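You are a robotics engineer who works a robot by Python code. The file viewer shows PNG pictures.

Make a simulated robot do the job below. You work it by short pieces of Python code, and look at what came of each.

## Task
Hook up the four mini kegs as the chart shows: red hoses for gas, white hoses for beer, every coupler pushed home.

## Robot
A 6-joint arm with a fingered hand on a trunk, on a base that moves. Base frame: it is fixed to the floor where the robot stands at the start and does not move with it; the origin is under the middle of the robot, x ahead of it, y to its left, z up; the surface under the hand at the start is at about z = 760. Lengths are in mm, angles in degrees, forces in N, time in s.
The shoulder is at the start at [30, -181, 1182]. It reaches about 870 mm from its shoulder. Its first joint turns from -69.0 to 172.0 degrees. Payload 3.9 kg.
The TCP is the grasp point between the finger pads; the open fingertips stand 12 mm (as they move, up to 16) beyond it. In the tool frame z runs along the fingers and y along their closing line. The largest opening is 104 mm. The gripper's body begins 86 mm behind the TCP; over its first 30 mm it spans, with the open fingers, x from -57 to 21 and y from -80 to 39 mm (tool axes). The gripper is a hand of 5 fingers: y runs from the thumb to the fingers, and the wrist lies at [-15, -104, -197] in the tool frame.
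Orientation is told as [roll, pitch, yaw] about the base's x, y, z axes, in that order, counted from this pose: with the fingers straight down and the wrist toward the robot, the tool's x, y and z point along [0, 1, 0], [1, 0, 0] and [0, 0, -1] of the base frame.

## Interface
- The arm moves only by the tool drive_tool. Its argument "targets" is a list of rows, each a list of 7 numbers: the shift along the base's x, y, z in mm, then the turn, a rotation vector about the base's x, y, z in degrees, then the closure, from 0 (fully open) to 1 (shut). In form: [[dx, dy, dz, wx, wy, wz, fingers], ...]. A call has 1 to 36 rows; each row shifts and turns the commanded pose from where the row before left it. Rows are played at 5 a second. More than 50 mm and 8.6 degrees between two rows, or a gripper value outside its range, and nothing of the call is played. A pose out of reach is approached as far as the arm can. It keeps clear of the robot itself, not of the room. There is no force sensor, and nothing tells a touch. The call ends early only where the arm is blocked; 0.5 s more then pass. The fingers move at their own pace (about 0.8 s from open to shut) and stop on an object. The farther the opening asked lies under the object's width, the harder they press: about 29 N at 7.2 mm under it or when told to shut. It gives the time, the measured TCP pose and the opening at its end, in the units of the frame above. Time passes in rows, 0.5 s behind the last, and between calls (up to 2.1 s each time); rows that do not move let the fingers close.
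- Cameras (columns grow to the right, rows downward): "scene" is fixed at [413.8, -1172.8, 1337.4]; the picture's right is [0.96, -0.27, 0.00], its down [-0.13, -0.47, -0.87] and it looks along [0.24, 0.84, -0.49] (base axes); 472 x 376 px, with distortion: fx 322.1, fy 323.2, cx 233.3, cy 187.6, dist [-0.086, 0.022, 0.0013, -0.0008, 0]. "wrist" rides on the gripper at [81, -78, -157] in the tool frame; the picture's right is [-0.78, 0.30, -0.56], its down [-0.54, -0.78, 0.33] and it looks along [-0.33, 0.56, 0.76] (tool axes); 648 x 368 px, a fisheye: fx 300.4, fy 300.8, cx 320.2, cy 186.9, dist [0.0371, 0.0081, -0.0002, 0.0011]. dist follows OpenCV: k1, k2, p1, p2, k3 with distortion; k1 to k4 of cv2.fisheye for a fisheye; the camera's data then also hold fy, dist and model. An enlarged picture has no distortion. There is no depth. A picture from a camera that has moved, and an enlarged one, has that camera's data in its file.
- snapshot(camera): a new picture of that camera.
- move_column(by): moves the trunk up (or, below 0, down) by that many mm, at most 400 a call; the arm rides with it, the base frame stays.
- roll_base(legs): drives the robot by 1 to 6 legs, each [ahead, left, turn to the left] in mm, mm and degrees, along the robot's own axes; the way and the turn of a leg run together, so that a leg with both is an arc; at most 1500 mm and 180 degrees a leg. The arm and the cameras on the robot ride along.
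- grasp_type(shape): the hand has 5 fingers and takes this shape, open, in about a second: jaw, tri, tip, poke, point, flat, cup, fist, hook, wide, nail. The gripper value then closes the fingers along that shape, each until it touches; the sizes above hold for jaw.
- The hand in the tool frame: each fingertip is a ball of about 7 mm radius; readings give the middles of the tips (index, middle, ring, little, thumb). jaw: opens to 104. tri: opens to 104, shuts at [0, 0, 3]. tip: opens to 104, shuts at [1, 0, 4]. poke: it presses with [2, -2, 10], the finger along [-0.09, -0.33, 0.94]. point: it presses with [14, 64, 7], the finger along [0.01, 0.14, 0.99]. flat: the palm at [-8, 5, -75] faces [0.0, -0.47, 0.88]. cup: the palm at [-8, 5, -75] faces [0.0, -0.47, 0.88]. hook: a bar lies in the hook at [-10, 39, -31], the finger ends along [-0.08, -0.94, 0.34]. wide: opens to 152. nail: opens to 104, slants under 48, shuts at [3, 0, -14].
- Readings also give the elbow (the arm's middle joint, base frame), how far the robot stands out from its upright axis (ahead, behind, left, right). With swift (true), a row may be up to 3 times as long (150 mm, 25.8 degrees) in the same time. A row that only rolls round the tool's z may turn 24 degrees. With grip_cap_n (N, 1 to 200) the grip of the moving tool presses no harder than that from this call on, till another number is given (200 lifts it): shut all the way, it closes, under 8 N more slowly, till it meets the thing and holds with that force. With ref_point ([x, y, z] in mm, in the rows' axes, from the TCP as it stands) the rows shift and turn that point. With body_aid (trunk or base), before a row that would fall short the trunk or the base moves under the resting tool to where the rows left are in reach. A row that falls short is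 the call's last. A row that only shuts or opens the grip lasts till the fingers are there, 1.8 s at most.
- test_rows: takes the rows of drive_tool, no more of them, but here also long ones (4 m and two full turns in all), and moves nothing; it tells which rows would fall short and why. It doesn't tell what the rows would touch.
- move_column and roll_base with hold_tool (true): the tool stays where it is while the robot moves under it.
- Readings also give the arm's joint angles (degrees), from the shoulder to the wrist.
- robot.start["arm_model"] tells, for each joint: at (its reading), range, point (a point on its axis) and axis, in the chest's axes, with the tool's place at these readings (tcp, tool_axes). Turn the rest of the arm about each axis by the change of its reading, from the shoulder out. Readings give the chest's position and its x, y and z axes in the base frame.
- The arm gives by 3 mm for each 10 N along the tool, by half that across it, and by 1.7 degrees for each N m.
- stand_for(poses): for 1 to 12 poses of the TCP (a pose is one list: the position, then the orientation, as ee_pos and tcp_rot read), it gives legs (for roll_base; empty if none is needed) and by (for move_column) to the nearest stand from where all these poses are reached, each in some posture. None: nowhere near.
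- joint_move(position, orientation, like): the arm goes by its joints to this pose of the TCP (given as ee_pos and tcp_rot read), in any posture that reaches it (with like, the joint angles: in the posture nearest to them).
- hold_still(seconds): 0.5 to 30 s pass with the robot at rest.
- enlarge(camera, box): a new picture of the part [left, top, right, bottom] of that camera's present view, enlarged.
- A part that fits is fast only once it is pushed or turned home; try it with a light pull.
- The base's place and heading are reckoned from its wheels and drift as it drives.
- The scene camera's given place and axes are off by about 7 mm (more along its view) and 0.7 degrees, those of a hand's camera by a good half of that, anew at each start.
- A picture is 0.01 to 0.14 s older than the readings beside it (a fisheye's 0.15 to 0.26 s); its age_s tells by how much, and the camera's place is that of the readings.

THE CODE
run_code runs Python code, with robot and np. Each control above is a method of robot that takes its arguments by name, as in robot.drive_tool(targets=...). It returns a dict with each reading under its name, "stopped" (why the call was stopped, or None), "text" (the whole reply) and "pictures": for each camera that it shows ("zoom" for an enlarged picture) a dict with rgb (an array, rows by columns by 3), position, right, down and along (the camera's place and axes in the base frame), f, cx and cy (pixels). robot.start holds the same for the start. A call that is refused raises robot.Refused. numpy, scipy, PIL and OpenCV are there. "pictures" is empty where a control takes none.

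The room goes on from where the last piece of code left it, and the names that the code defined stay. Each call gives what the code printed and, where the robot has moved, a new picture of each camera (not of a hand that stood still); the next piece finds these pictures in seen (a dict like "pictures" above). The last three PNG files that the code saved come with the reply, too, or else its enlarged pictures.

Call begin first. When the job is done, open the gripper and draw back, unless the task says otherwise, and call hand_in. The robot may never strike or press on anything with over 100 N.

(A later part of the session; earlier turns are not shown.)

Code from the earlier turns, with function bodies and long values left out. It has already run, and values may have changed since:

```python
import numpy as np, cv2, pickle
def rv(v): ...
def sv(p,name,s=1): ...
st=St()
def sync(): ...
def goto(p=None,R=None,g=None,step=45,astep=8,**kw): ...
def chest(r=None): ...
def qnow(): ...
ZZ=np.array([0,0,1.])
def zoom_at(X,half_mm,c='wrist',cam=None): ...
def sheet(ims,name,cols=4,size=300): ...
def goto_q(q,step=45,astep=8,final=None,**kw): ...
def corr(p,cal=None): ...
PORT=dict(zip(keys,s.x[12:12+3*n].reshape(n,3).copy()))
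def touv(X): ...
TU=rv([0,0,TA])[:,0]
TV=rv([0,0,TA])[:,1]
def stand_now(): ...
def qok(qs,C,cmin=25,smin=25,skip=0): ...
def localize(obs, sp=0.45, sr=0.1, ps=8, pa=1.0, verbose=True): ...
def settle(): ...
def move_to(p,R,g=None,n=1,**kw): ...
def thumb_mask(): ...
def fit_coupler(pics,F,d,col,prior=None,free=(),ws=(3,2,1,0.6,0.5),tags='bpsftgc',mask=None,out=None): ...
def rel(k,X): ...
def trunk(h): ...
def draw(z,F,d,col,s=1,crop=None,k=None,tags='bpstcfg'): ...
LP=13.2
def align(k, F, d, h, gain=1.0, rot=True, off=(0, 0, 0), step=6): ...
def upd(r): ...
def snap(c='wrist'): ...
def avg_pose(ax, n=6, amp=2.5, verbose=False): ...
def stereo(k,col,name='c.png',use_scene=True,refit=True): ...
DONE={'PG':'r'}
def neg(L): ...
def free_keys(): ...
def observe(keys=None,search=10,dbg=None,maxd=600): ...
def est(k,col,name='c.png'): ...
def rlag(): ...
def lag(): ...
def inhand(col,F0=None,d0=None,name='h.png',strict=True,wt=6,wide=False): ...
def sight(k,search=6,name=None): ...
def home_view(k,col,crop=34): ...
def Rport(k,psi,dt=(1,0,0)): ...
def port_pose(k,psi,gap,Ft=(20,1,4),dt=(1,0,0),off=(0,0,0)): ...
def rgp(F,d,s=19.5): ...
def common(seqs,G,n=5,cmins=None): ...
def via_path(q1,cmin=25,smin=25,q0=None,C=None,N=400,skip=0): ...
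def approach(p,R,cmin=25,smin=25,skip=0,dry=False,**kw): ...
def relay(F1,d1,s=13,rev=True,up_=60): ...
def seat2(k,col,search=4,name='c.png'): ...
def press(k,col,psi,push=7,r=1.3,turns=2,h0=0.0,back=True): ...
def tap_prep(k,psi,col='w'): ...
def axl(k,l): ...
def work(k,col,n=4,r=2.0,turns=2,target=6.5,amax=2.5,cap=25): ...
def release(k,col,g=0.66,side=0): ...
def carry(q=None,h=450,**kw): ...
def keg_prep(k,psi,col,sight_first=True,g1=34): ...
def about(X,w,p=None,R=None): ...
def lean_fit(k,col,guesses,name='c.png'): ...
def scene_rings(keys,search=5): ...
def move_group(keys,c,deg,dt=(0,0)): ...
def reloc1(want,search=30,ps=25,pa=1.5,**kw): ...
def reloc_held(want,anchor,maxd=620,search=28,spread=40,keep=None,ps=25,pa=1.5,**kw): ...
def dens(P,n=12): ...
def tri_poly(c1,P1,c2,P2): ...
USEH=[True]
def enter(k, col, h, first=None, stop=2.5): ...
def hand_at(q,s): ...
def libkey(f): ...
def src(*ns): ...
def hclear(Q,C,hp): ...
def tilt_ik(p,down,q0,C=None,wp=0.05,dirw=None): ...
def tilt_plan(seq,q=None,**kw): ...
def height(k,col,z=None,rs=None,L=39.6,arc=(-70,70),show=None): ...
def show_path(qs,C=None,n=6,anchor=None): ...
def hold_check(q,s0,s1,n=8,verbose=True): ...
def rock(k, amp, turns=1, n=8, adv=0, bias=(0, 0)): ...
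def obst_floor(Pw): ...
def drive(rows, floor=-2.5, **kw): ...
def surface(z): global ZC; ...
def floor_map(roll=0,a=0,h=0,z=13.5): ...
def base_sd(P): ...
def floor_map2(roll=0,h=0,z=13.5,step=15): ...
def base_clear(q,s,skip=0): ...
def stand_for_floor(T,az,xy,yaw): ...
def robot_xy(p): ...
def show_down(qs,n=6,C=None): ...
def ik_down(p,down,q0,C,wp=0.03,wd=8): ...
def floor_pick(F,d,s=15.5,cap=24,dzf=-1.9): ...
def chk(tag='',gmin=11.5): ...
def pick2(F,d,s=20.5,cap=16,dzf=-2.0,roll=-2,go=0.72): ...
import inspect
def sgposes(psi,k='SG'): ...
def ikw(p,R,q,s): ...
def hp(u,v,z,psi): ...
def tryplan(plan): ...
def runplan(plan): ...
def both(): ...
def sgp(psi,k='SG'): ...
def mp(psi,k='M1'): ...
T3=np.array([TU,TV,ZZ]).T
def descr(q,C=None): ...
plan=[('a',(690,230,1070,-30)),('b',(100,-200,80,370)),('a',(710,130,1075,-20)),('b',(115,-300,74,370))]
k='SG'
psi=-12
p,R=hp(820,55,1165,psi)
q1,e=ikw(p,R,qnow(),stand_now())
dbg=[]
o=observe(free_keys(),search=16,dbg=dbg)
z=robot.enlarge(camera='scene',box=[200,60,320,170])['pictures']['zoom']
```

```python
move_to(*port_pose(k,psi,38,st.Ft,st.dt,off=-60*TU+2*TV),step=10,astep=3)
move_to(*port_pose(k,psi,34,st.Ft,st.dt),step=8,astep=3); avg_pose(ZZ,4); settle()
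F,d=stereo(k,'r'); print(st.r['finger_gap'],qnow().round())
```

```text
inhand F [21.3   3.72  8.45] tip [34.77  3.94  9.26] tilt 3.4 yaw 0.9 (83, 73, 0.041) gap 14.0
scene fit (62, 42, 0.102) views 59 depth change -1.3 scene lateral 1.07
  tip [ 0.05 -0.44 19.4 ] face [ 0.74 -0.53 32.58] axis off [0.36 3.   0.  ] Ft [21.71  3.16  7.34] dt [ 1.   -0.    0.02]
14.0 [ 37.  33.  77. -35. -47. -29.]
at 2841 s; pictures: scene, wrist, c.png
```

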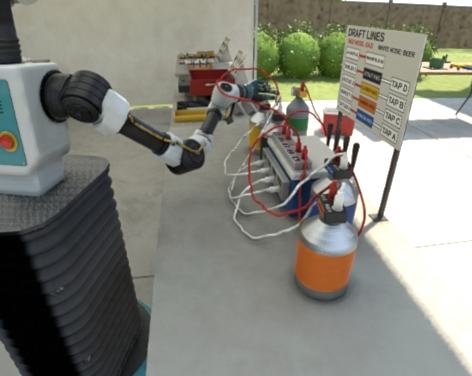

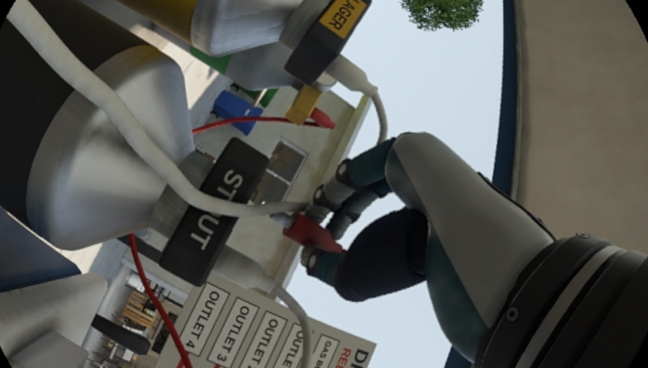

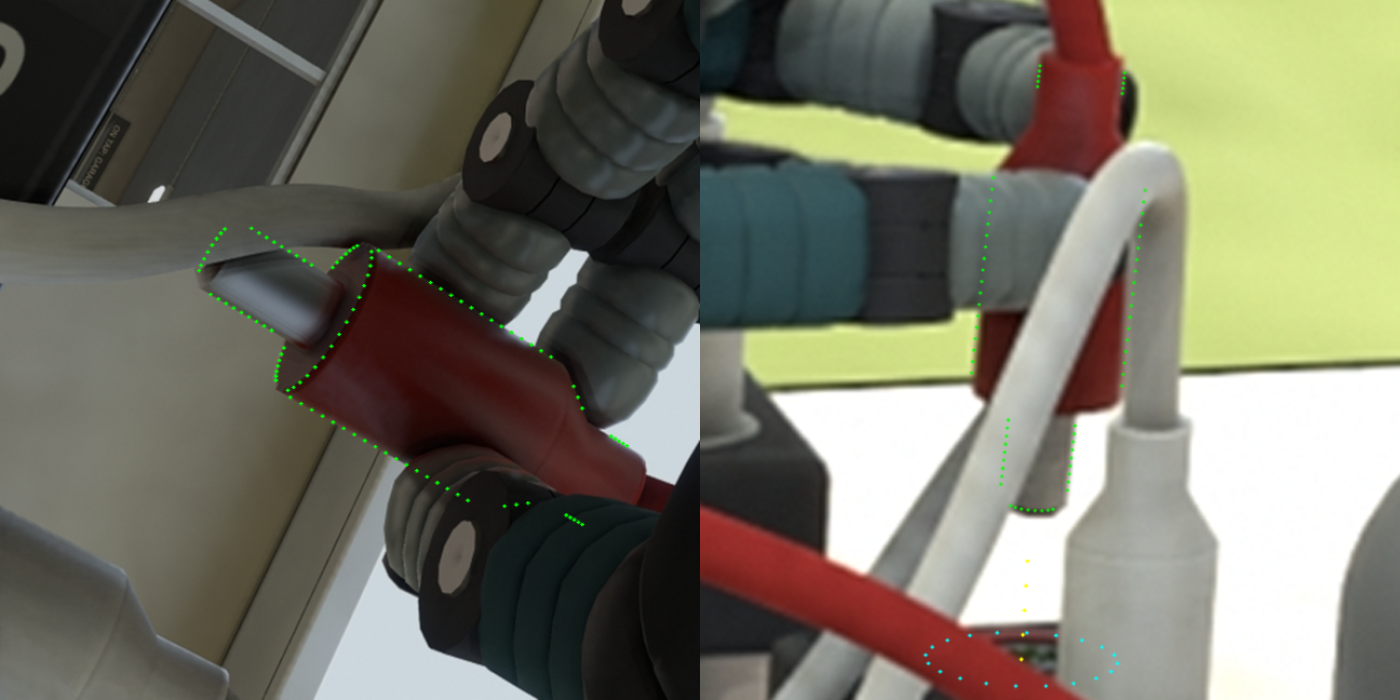

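```python
align(k,F,d,9,gain=.9)
F,d=stereo(k,'r',name='c1.png'); align(k,F,d,2.8,gain=.8); snap()
e_=est(k,'r'); print(st.r['finger_gap'])
```

```text
inhand F [21.22  3.68  9.38] tip [34.67  3.82 10.6 ] tilt 5.2 yaw 0.6 (79, 69, 0.052) gap 14.0
scene fit (60, 41, 0.109) views 61 depth change -1.2 scene lateral 0.99
  tip [ 1.72 -0.33  9.11] face [ 1.05 -0.25 22.29] axis off [-0.36 -2.89  0.  ] Ft [21.59  3.18  8.39] dt [1.   0.   0.07]
model tip [ 0.37 -0.07  2.81] scene tip [-0.74  0.34  3.11] (66, 36, 0.126) lag [-1.5  -2.13  0.99]
14.0
at 2844 s; pictures: scene, wrist, c1.png, c.png
```

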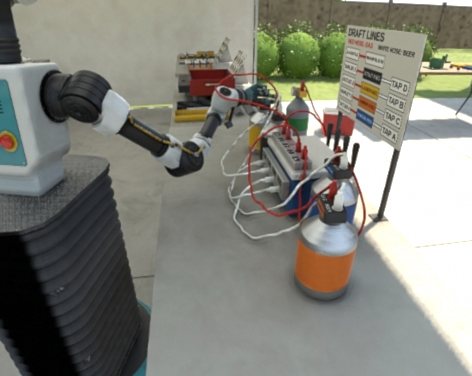

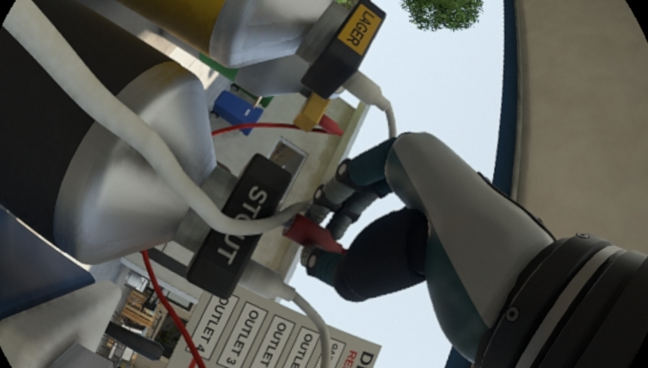

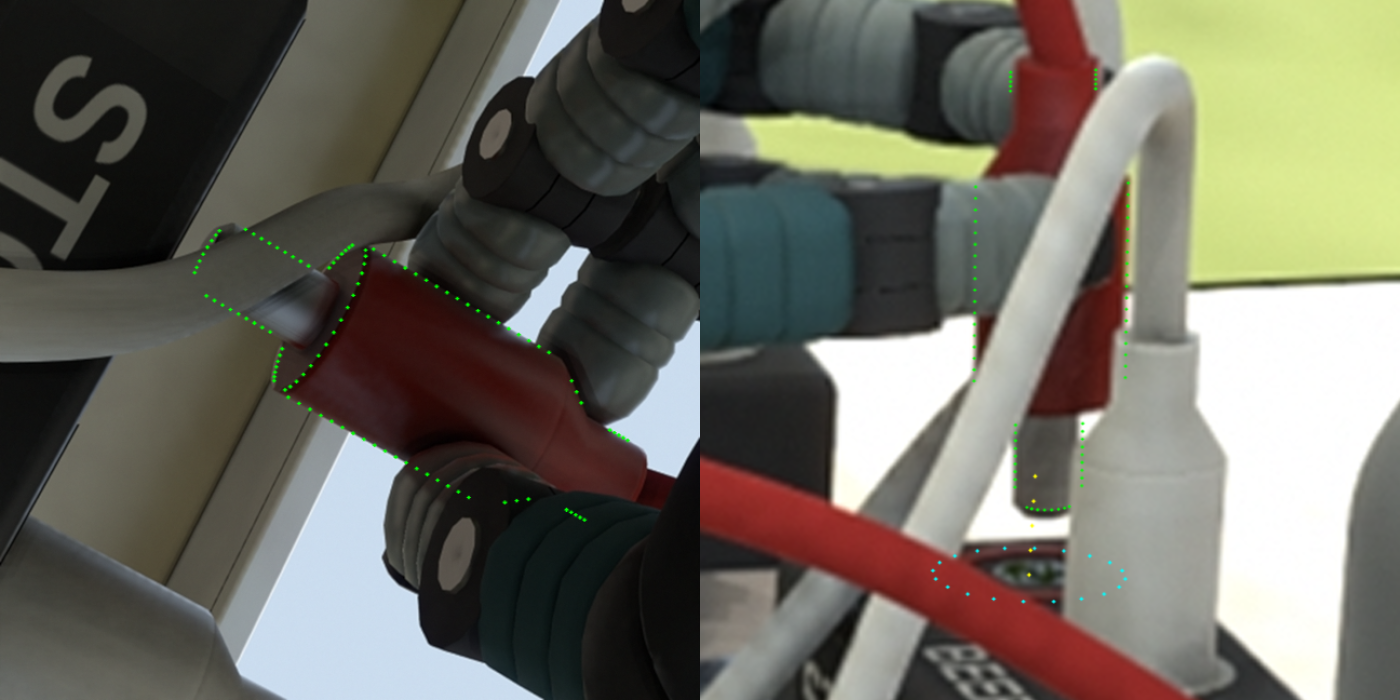

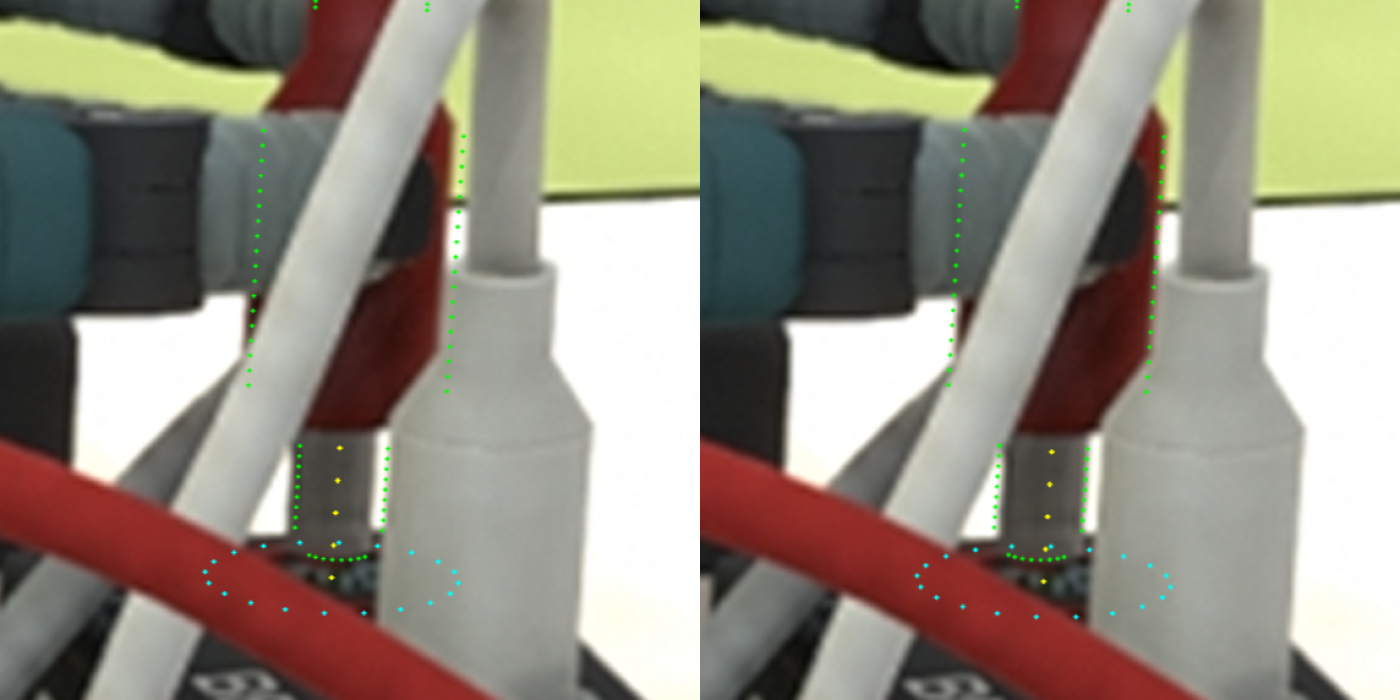

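```python
for i in range(3):
    goto(st.cp+(1.0 if i%2==0 else -1.0)*ZZ); settle(); print(lag(),rlag())
goto(st.cp-1.0*ZZ); settle(); snap(); e_=est(k,'r')
c=corr(snap()); z=zoom_at(st.p+st.R@st.Ft,70,cam=c); sv(z,'a.png')
```

```text
[-1.48 -0.52 -0.43] [-0.1  -0.03 -0.02]
[-1.62 -0.9  -0.41] [-0.17 -0.02  0.07]
[-0.8  -0.45 -0.36] [-0.17 -0.01 -0.05]
model tip [ 0.37 -0.07  2.81] scene tip [-0.64  0.33  3.17] (66, 36, 0.115) lag [-0.78 -0.54  0.64]
at 2849 s; pictures: scene, wrist, c.png, a.png
```

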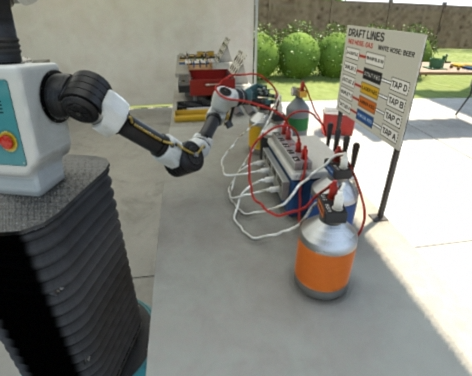

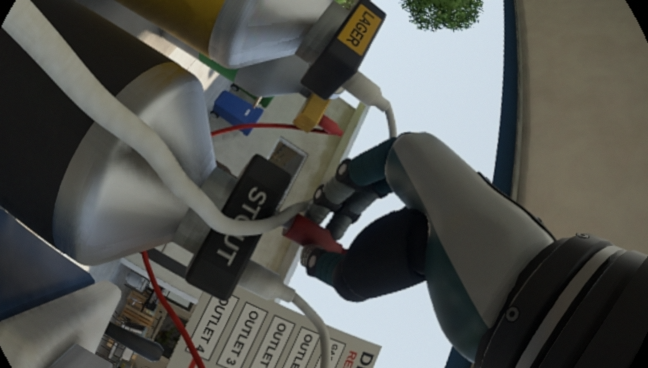

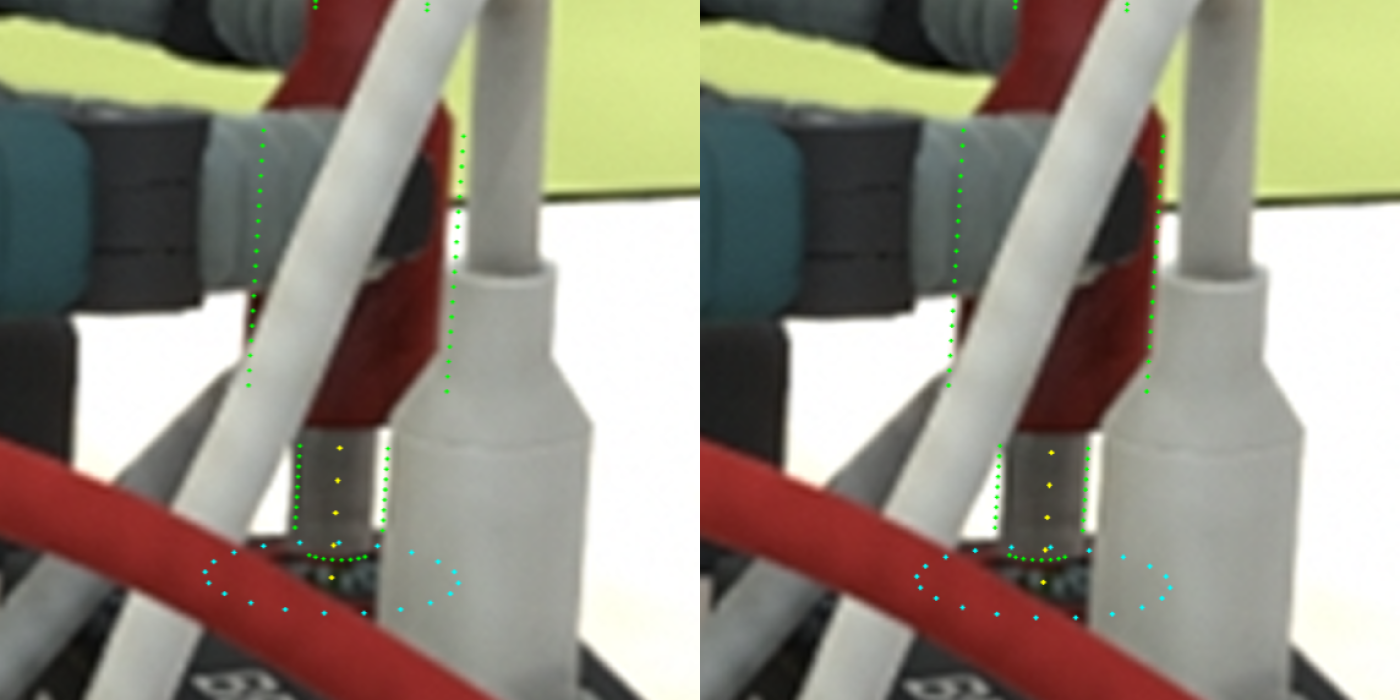

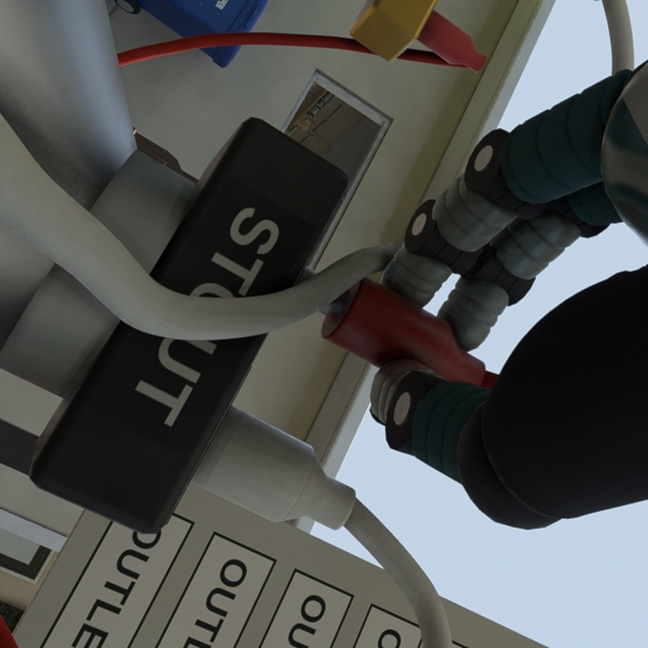

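```python
goto(st.cp+0.4*TU); ims=enter(k,'r',3.0); print(st.ok)
c=corr(snap()); z=zoom_at(st.p+st.R@st.Ft,50,cam=c); sheet(ims+[z['rgb']],'c.png',cols=2,size=600)
```

```text
in 0.7 [-1.92 -1.18  1.31] 14.0
in 3.2 [-2.06 -1.12  3.6 ] 14.0
  search 1.3 [-1.12 -1.05  3.  ]
  search 2.2 [-1.03 -0.94  2.8 ]
  search 3.0 [-1.   -1.22  2.68]
False
at 2858 s; pictures: scene, wrist, c.png
```

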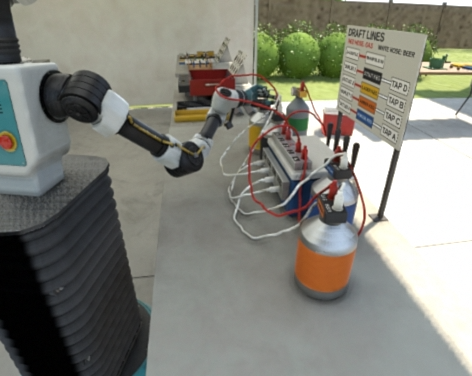

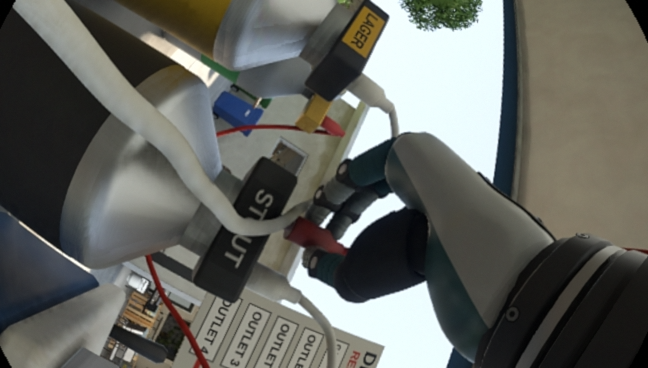

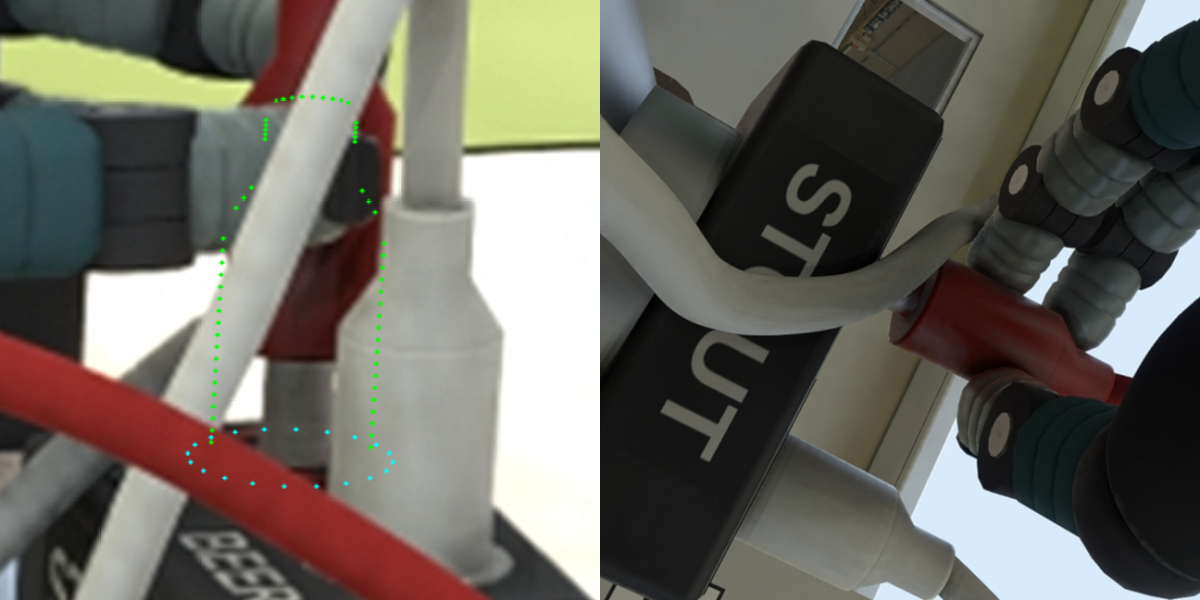

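```python
goto(st.cp+4.5*ZZ); settle(); print(lag())
c=corr(snap()); inhand('r',name=None,strict=False)
z=corr(zoom_at((PORT['SB']+PORT['SG'])/2+18*ZZ,48,cam=c))
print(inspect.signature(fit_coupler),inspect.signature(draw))
Fb0=PORT['SB'].copy()
ims=[]; Fb,db,_,qq=fit_coupler([z],Fb0,-ZZ,'w',ws=(3,2,1,.6),out=ims,prior=lambda F,d,D:np.r_[(F-Fb0)@TU/0.3,d@TU/0.01,d@TV/0.02]); print('SB',rel('SB',Fb),db@T3,qq)
Fh=st.p+st.R@st.Ft; dh=st.R@st.dt
Fg,dg,_,qq=fit_coupler([z],Fh,dh,'r',ws=(2,1,.6),out=ims,mask=thumb_mask(),prior=lambda F,d,D:np.r_[((F+LP*d-PORT['SG'])@TU-0.5)/0.2,d@TU/0.03]); print('SG tip',rel('SG',Fg+LP*dg),'face',rel('SG',Fg),dg@T3,qq)
sheet(ims,'c.png',cols=2,size=700)
```

```text
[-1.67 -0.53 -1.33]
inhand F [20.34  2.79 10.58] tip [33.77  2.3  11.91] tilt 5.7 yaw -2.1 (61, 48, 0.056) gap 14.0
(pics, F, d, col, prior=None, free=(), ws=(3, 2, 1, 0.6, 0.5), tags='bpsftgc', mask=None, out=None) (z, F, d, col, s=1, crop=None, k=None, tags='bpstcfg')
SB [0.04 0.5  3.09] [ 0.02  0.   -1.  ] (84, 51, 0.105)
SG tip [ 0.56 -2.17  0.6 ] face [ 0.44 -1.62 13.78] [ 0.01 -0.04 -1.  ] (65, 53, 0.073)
at 2859 s; pictures: scene, wrist, c.png
```

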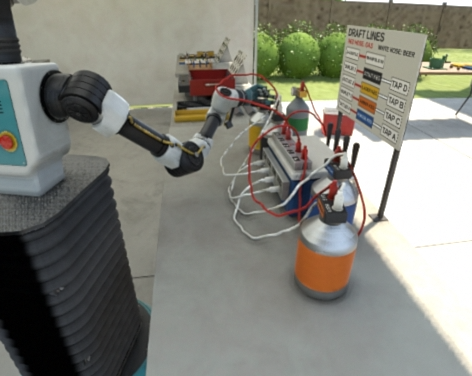

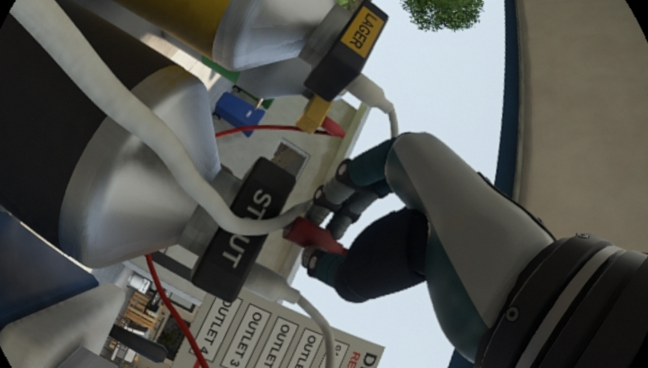

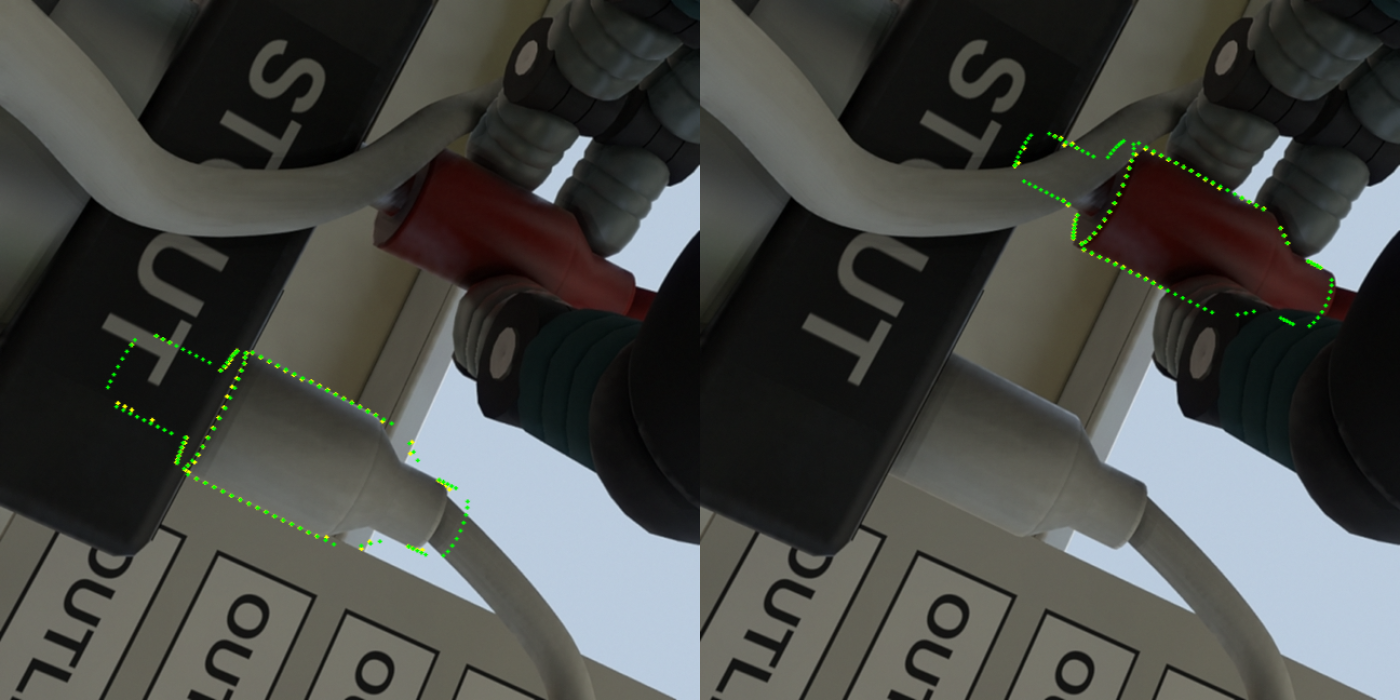

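```python
def wrist_rel(k,nb,u0=0.0,name='c.png'):
    c=corr(snap()); z=corr(zoom_at((PORT[nb]+PORT[k])/2+18*ZZ,48,cam=c)); Fb0=PORT[nb].copy(); ims=[]
    Fb,db,_,qq=fit_coupler([z],Fb0,-ZZ,DONE[nb],ws=(3,2,1,.6),out=ims,tags='bs',prior=lambda F,d,D:np.r_[(F-Fb0)@TU/0.3,(F-Fb0)@ZZ/0.7,d@TU/0.01,d@TV/0.02]); print(nb,rel(nb,Fb),db@T3,qq)
    Fh=st.p+st.R@st.Ft; dh=st.R@st.dt
    Fg,dg,_,qq=fit_coupler([z],Fh,dh,'r',ws=(2,1,.6),out=ims,mask=thumb_mask(),prior=lambda F,d,D:np.r_[((F+LP*d-PORT[k])@TU-u0)/0.2,d@TU/0.03]); print(k,'tip',rel(k,Fg+LP*dg),'face',rel(k,Fg),dg@T3,qq)
    if name: sheet(ims,name,cols=2,size=600)
    return Fg,dg
goto(st.cp+2*ZZ); tip=Fg+LP*dg+2*ZZ
dR=rv(np.degrees(np.cross(dg,-ZZ))*0.7); dp=tip+2.5*TV-0.3*TU+dR@(st.p-tip)-st.p
goto(st.cp+dp,dR@st.cR); settle()
snap(); Fg,dg=wrist_rel('SG','SB',0.2,'c1.png'); inhand('r',name=None,strict=False); e_=est(k,'r')
```

```text
SB [ 0.14 -0.81 -0.  ] [-0.    0.01 -1.  ] (40, 28, 0.043)
SG tip [ 0.22 -1.76  4.15] face [ 0.15 -1.6  17.35] [ 0.01 -0.01 -1.  ] (74, 57, 0.067)
inhand F [20.9   2.17  9.41] tip [34.32  1.75 10.78] tilt 5.8 yaw -1.8 (73, 61, 0.052) gap 14.0
model tip [1.58 0.7  3.71] scene tip [-0.68  1.1   2.86] (65, 37, 0.125) lag [-1.32 -2.43  0.47]
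at 2861 s; pictures: scene, wrist, c1.png, c.png
```

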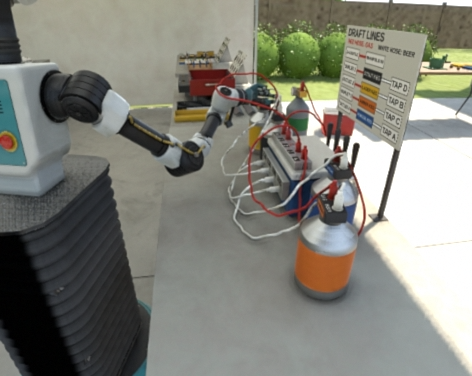

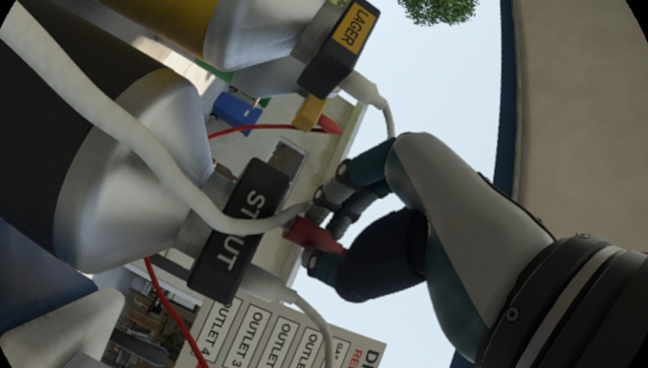

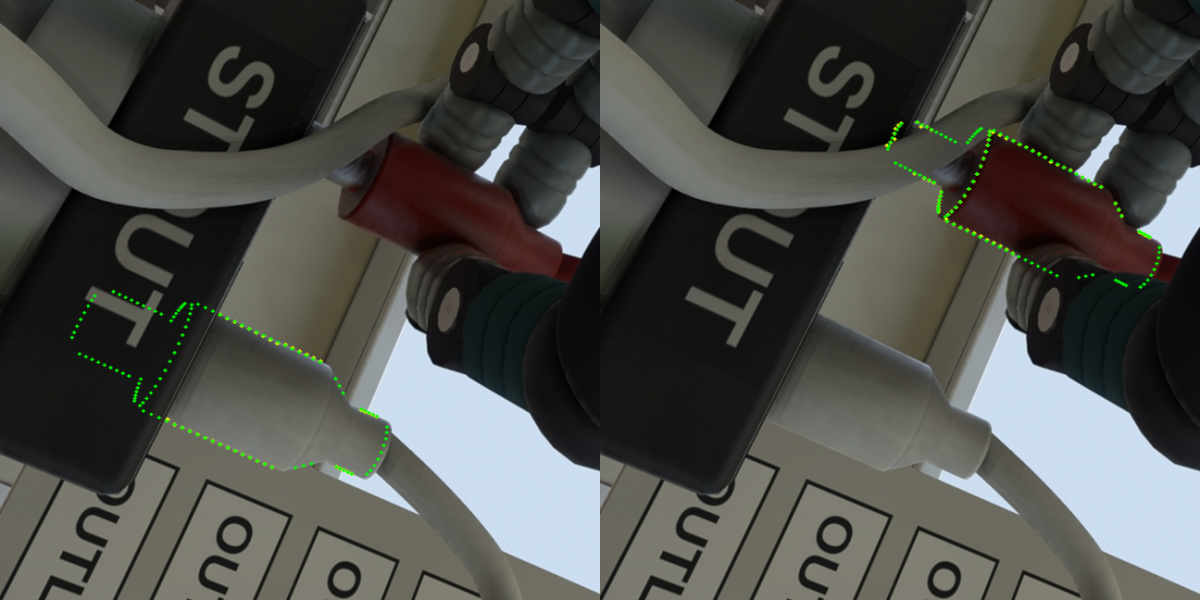

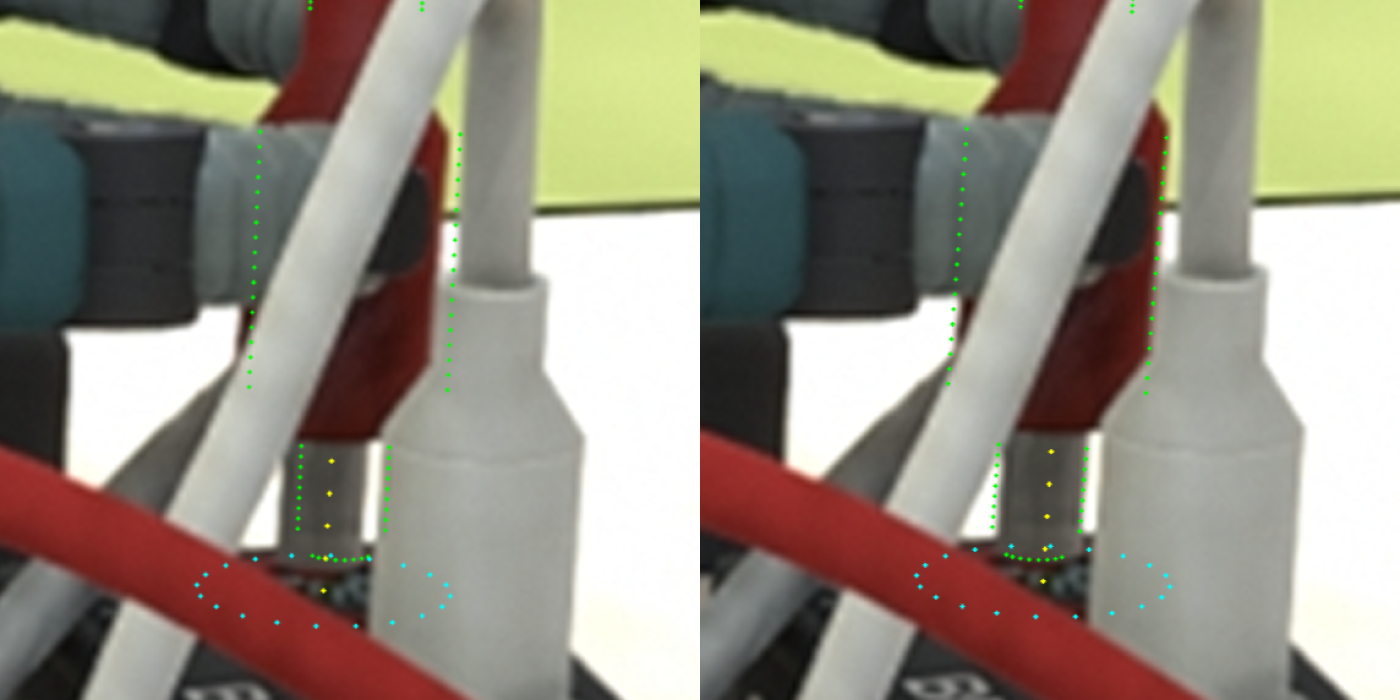

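```python
goto(st.cp+1.1*TV+0.4*TU); ims=enter(k,'r',2.9); print(st.ok)
c=corr(snap()); z=zoom_at(st.p+st.R@st.Ft,50,cam=c); sheet(ims+[z['rgb']],'c.png',cols=2,size=600)
```

```text
in 0.7 [-0.74 -0.71 -0.  ] 14.0
in 3.2 [-0.57 -0.8   1.6 ] 14.0
in 5.7 [-0.29 -0.51  1.47] 14.0
in 8.2 [-1.31 -0.77  2.9 ] 14.1
True
at 2864 s; pictures: scene, wrist, c.png
```

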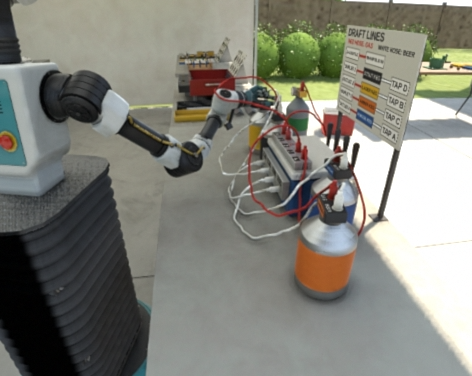

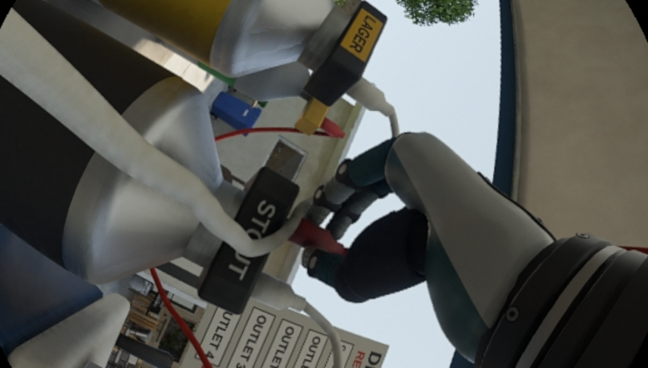

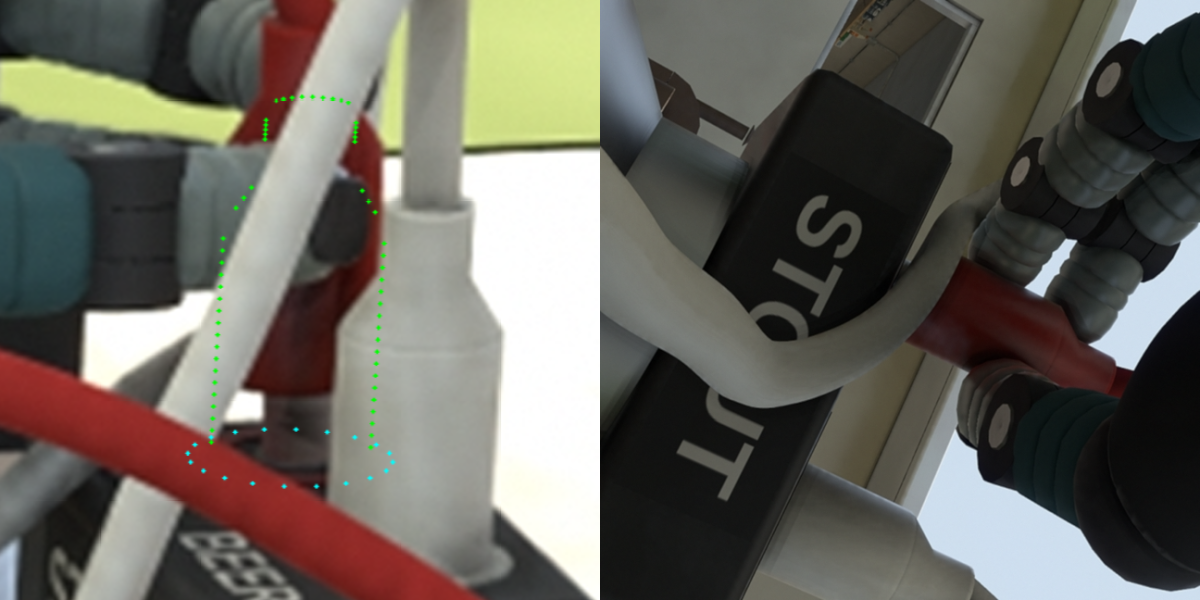

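```python
ims=work(k,'r',n=4,r=1.5,turns=1,target=6.2,cap=22)
c=corr(snap()); z=zoom_at(st.p+st.R@st.Ft,50,cam=c); sheet(ims+[z['rgb']],'c.png',cols=3,size=450)
```

```text
adv 2.5 [-1.47 -1.39  4.06] [-0.07 -0.03  0.04] 12.5
adv 2.1 [-1.18 -0.61  5.27] [ 0.03 -0.04  0.07] 12.6
adv 0.9 [-0.55 -1.32  5.69] [ 0.17 -0.11  0.12] 12.6
adv 0.5 [-0.54 -1.49  5.83] [ 0.18 -0.11  0.12] 12.6
at 2874 s; pictures: scene, wrist, c.png
```

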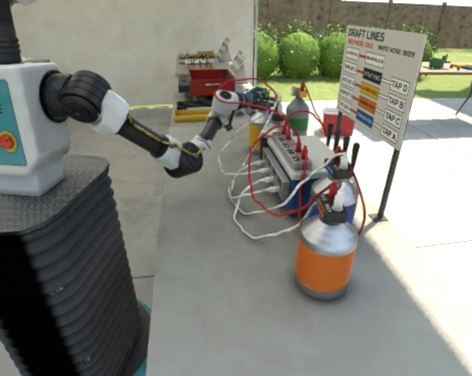

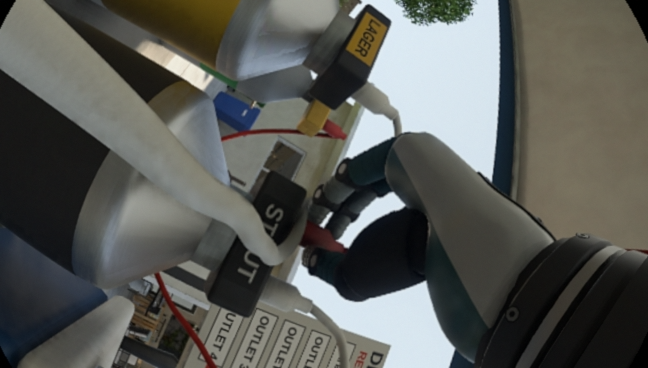

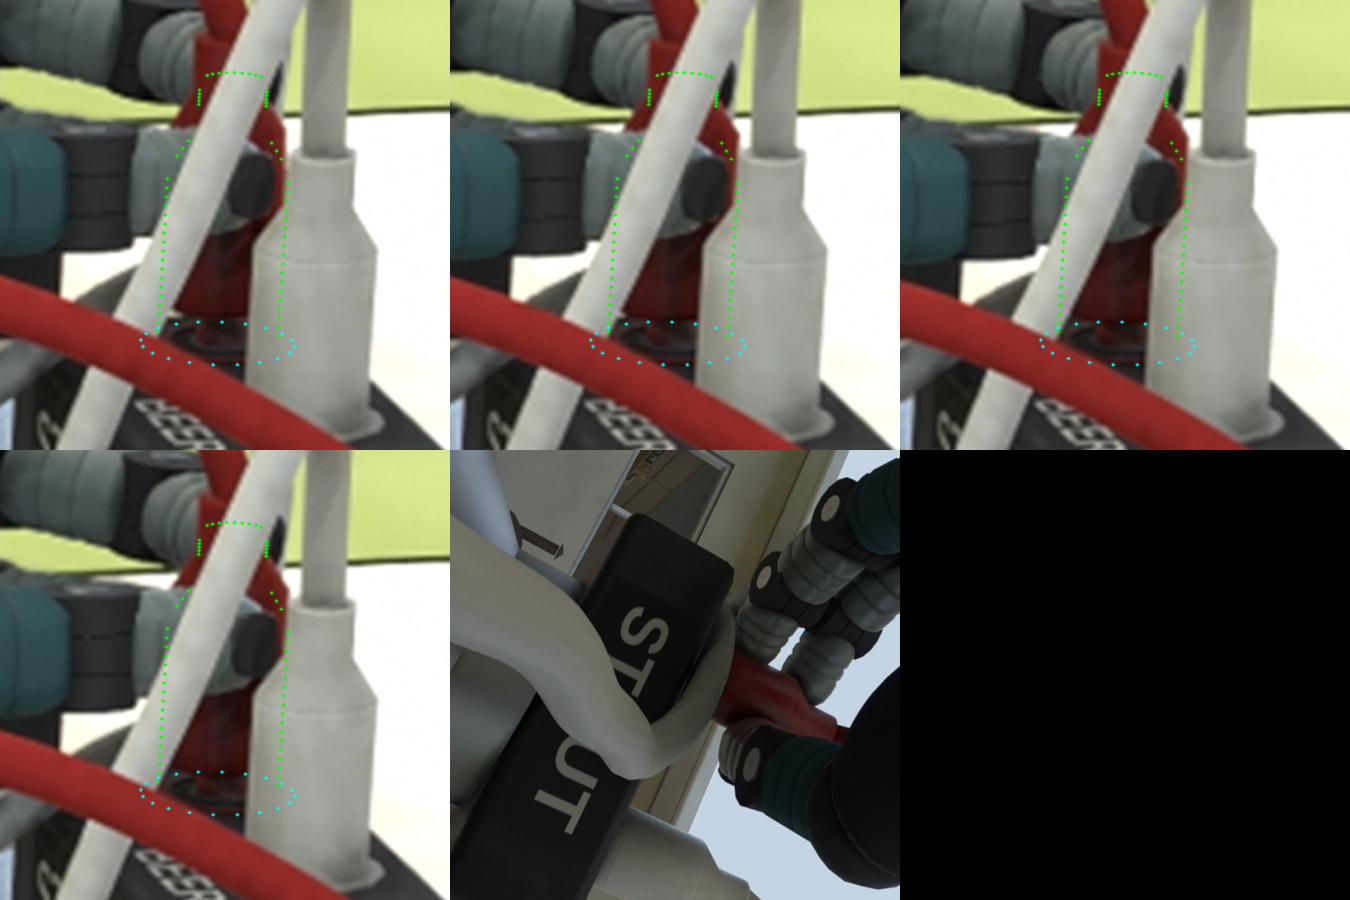

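```python
ims=work(k,'r',n=5,r=1.7,turns=1,target=6.8,cap=None)
c=corr(snap()); z=zoom_at(st.p+st.R@st.Ft,40,cam=c); sheet(ims+[z['rgb']],'c.png',cols=3,size=450)
```

```text
adv 1.0 [-0.69 -0.62  6.08] [ 0.16 -0.04  0.14] 12.5
adv 0.7 [-1.16 -1.89  5.47] [ 0.45 -0.23  0.22] 12.5
adv 1.3 [-1.57 -0.15  6.11] [ 0.43 -0.26  0.12] 12.5
adv 0.7 [-2.06 -1.38  6.21] [ 0.6  -0.24  0.22] 12.5
adv 0.6 [-2.02 -1.15  6.3 ] [ 0.47 -0.2   0.17] 12.5
at 2885 s; pictures: scene, wrist, c.png
```

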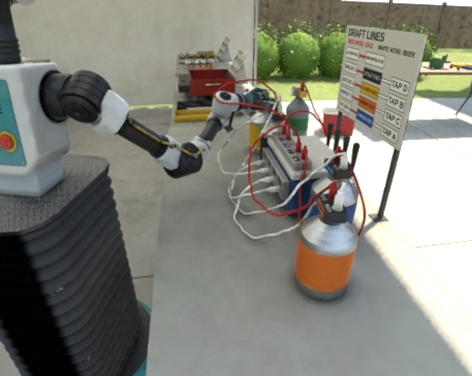

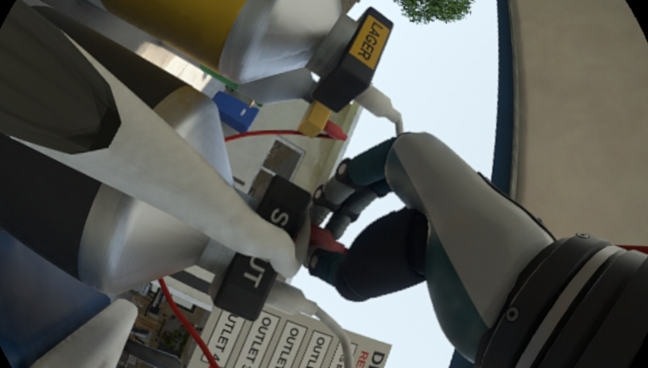

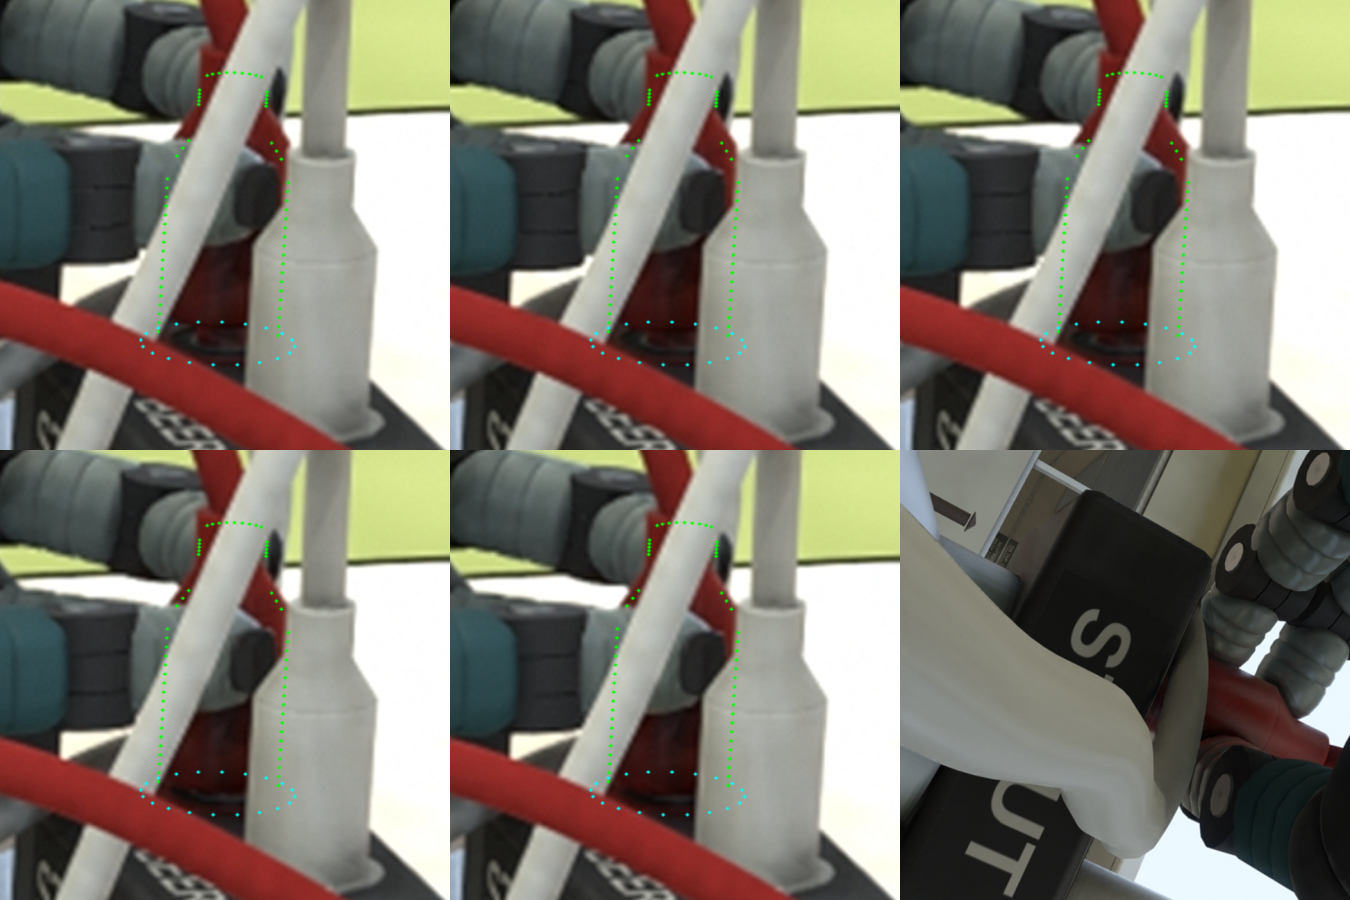

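```python
ims=work(k,'r',n=4,r=1.7,turns=1,target=6.8,cap=None)
c=corr(snap()); z=zoom_at(st.p+st.R@st.Ft,40,cam=c); sheet(ims+[z['rgb']],'c.png',cols=3,size=450)
```

```text
adv 0.5 [-0.9  -0.66  5.33] [ 0.5  -0.12  0.13] 12.5
adv 1.5 [-1.04 -1.88  6.34] [ 0.65 -0.27  0.2 ] 12.5
adv 0.5 [-1.44 -1.51  7.36] [ 0.53 -0.3   0.05] 12.5
adv 0.0 [-1.28 -1.03  6.36] [ 0.54 -0.25  0.18] 12.4
at 2894 s; pictures: scene, wrist, c.png
```

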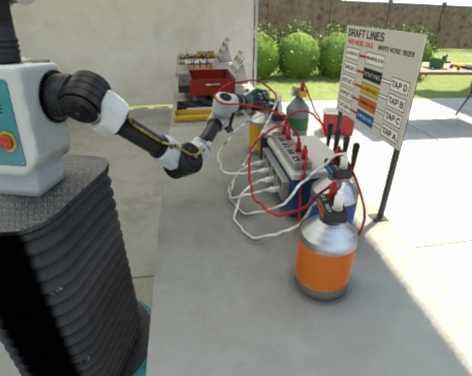

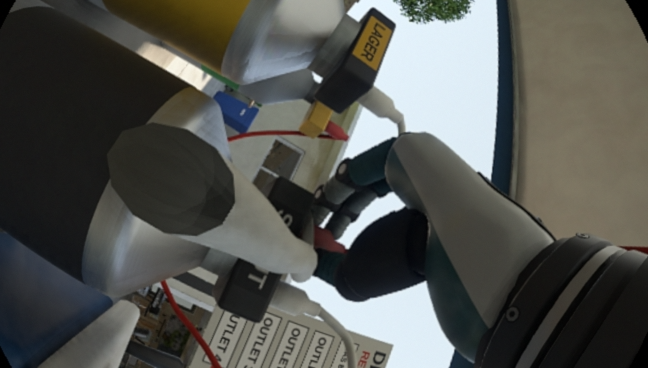

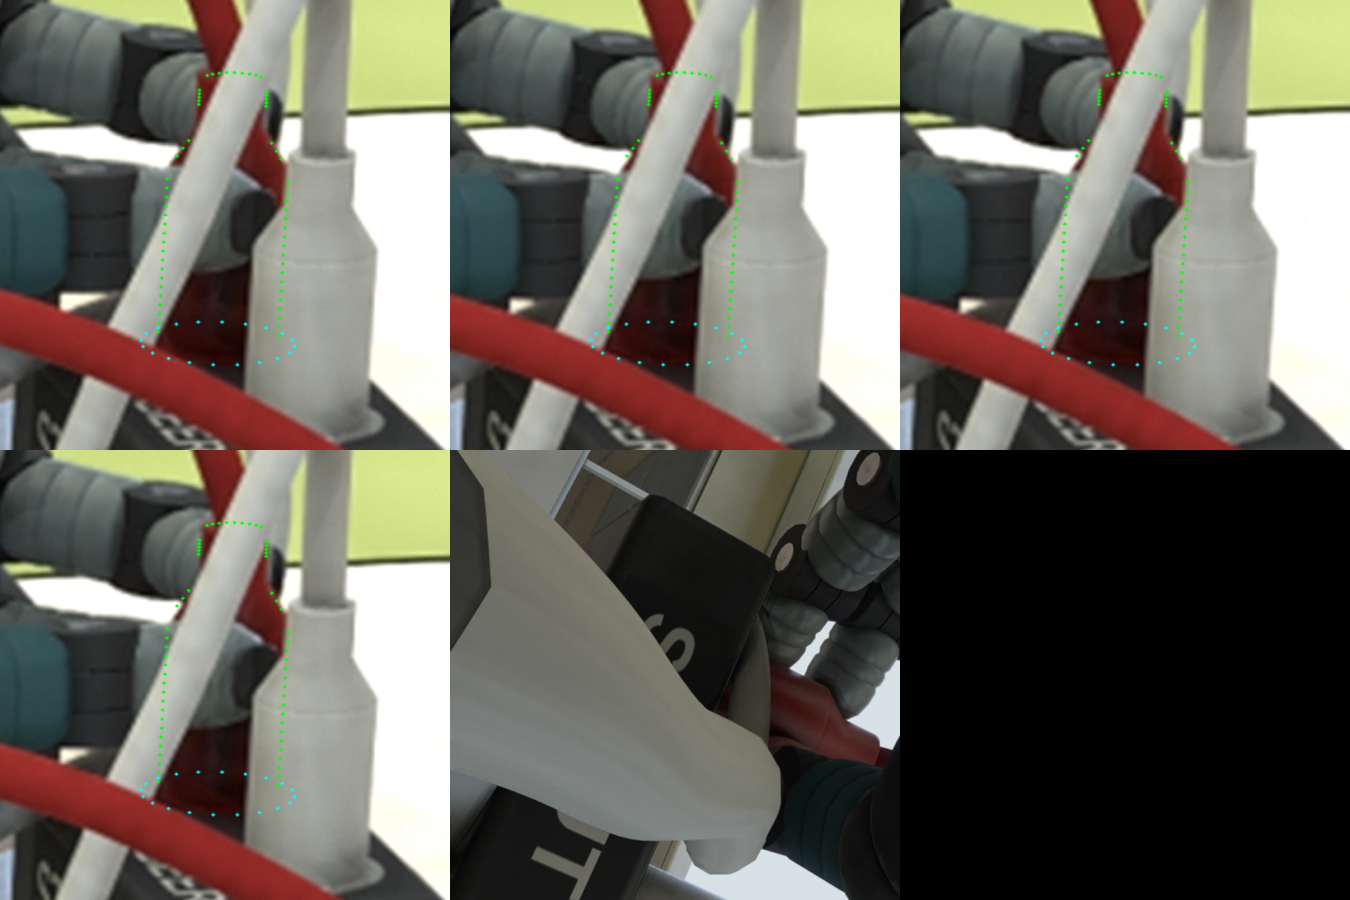

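```python
release(k,'r',g=0.75,side=1.5); print(touv(st.p))
try: seat2(k,'r'); _=height(k,'r')
except Exception as e: print('err',e)
z=robot.enlarge(camera='scene',box=[200,60,320,170])['pictures']['zoom']; sv(z,'a.png')
```

```text
[ 819.43  109.71 1056.9 ]
ring [-1.41  3.36  0.  ] 36 0.095
SG face [-0.08  0.02  0.81] lean [-1.2  -3.38  0.  ] (48, 34, 0.12)
SG top 0.21 side -3.77 35 14 0.036
at 2900 s; pictures: scene, wrist, c.png, a.png
```

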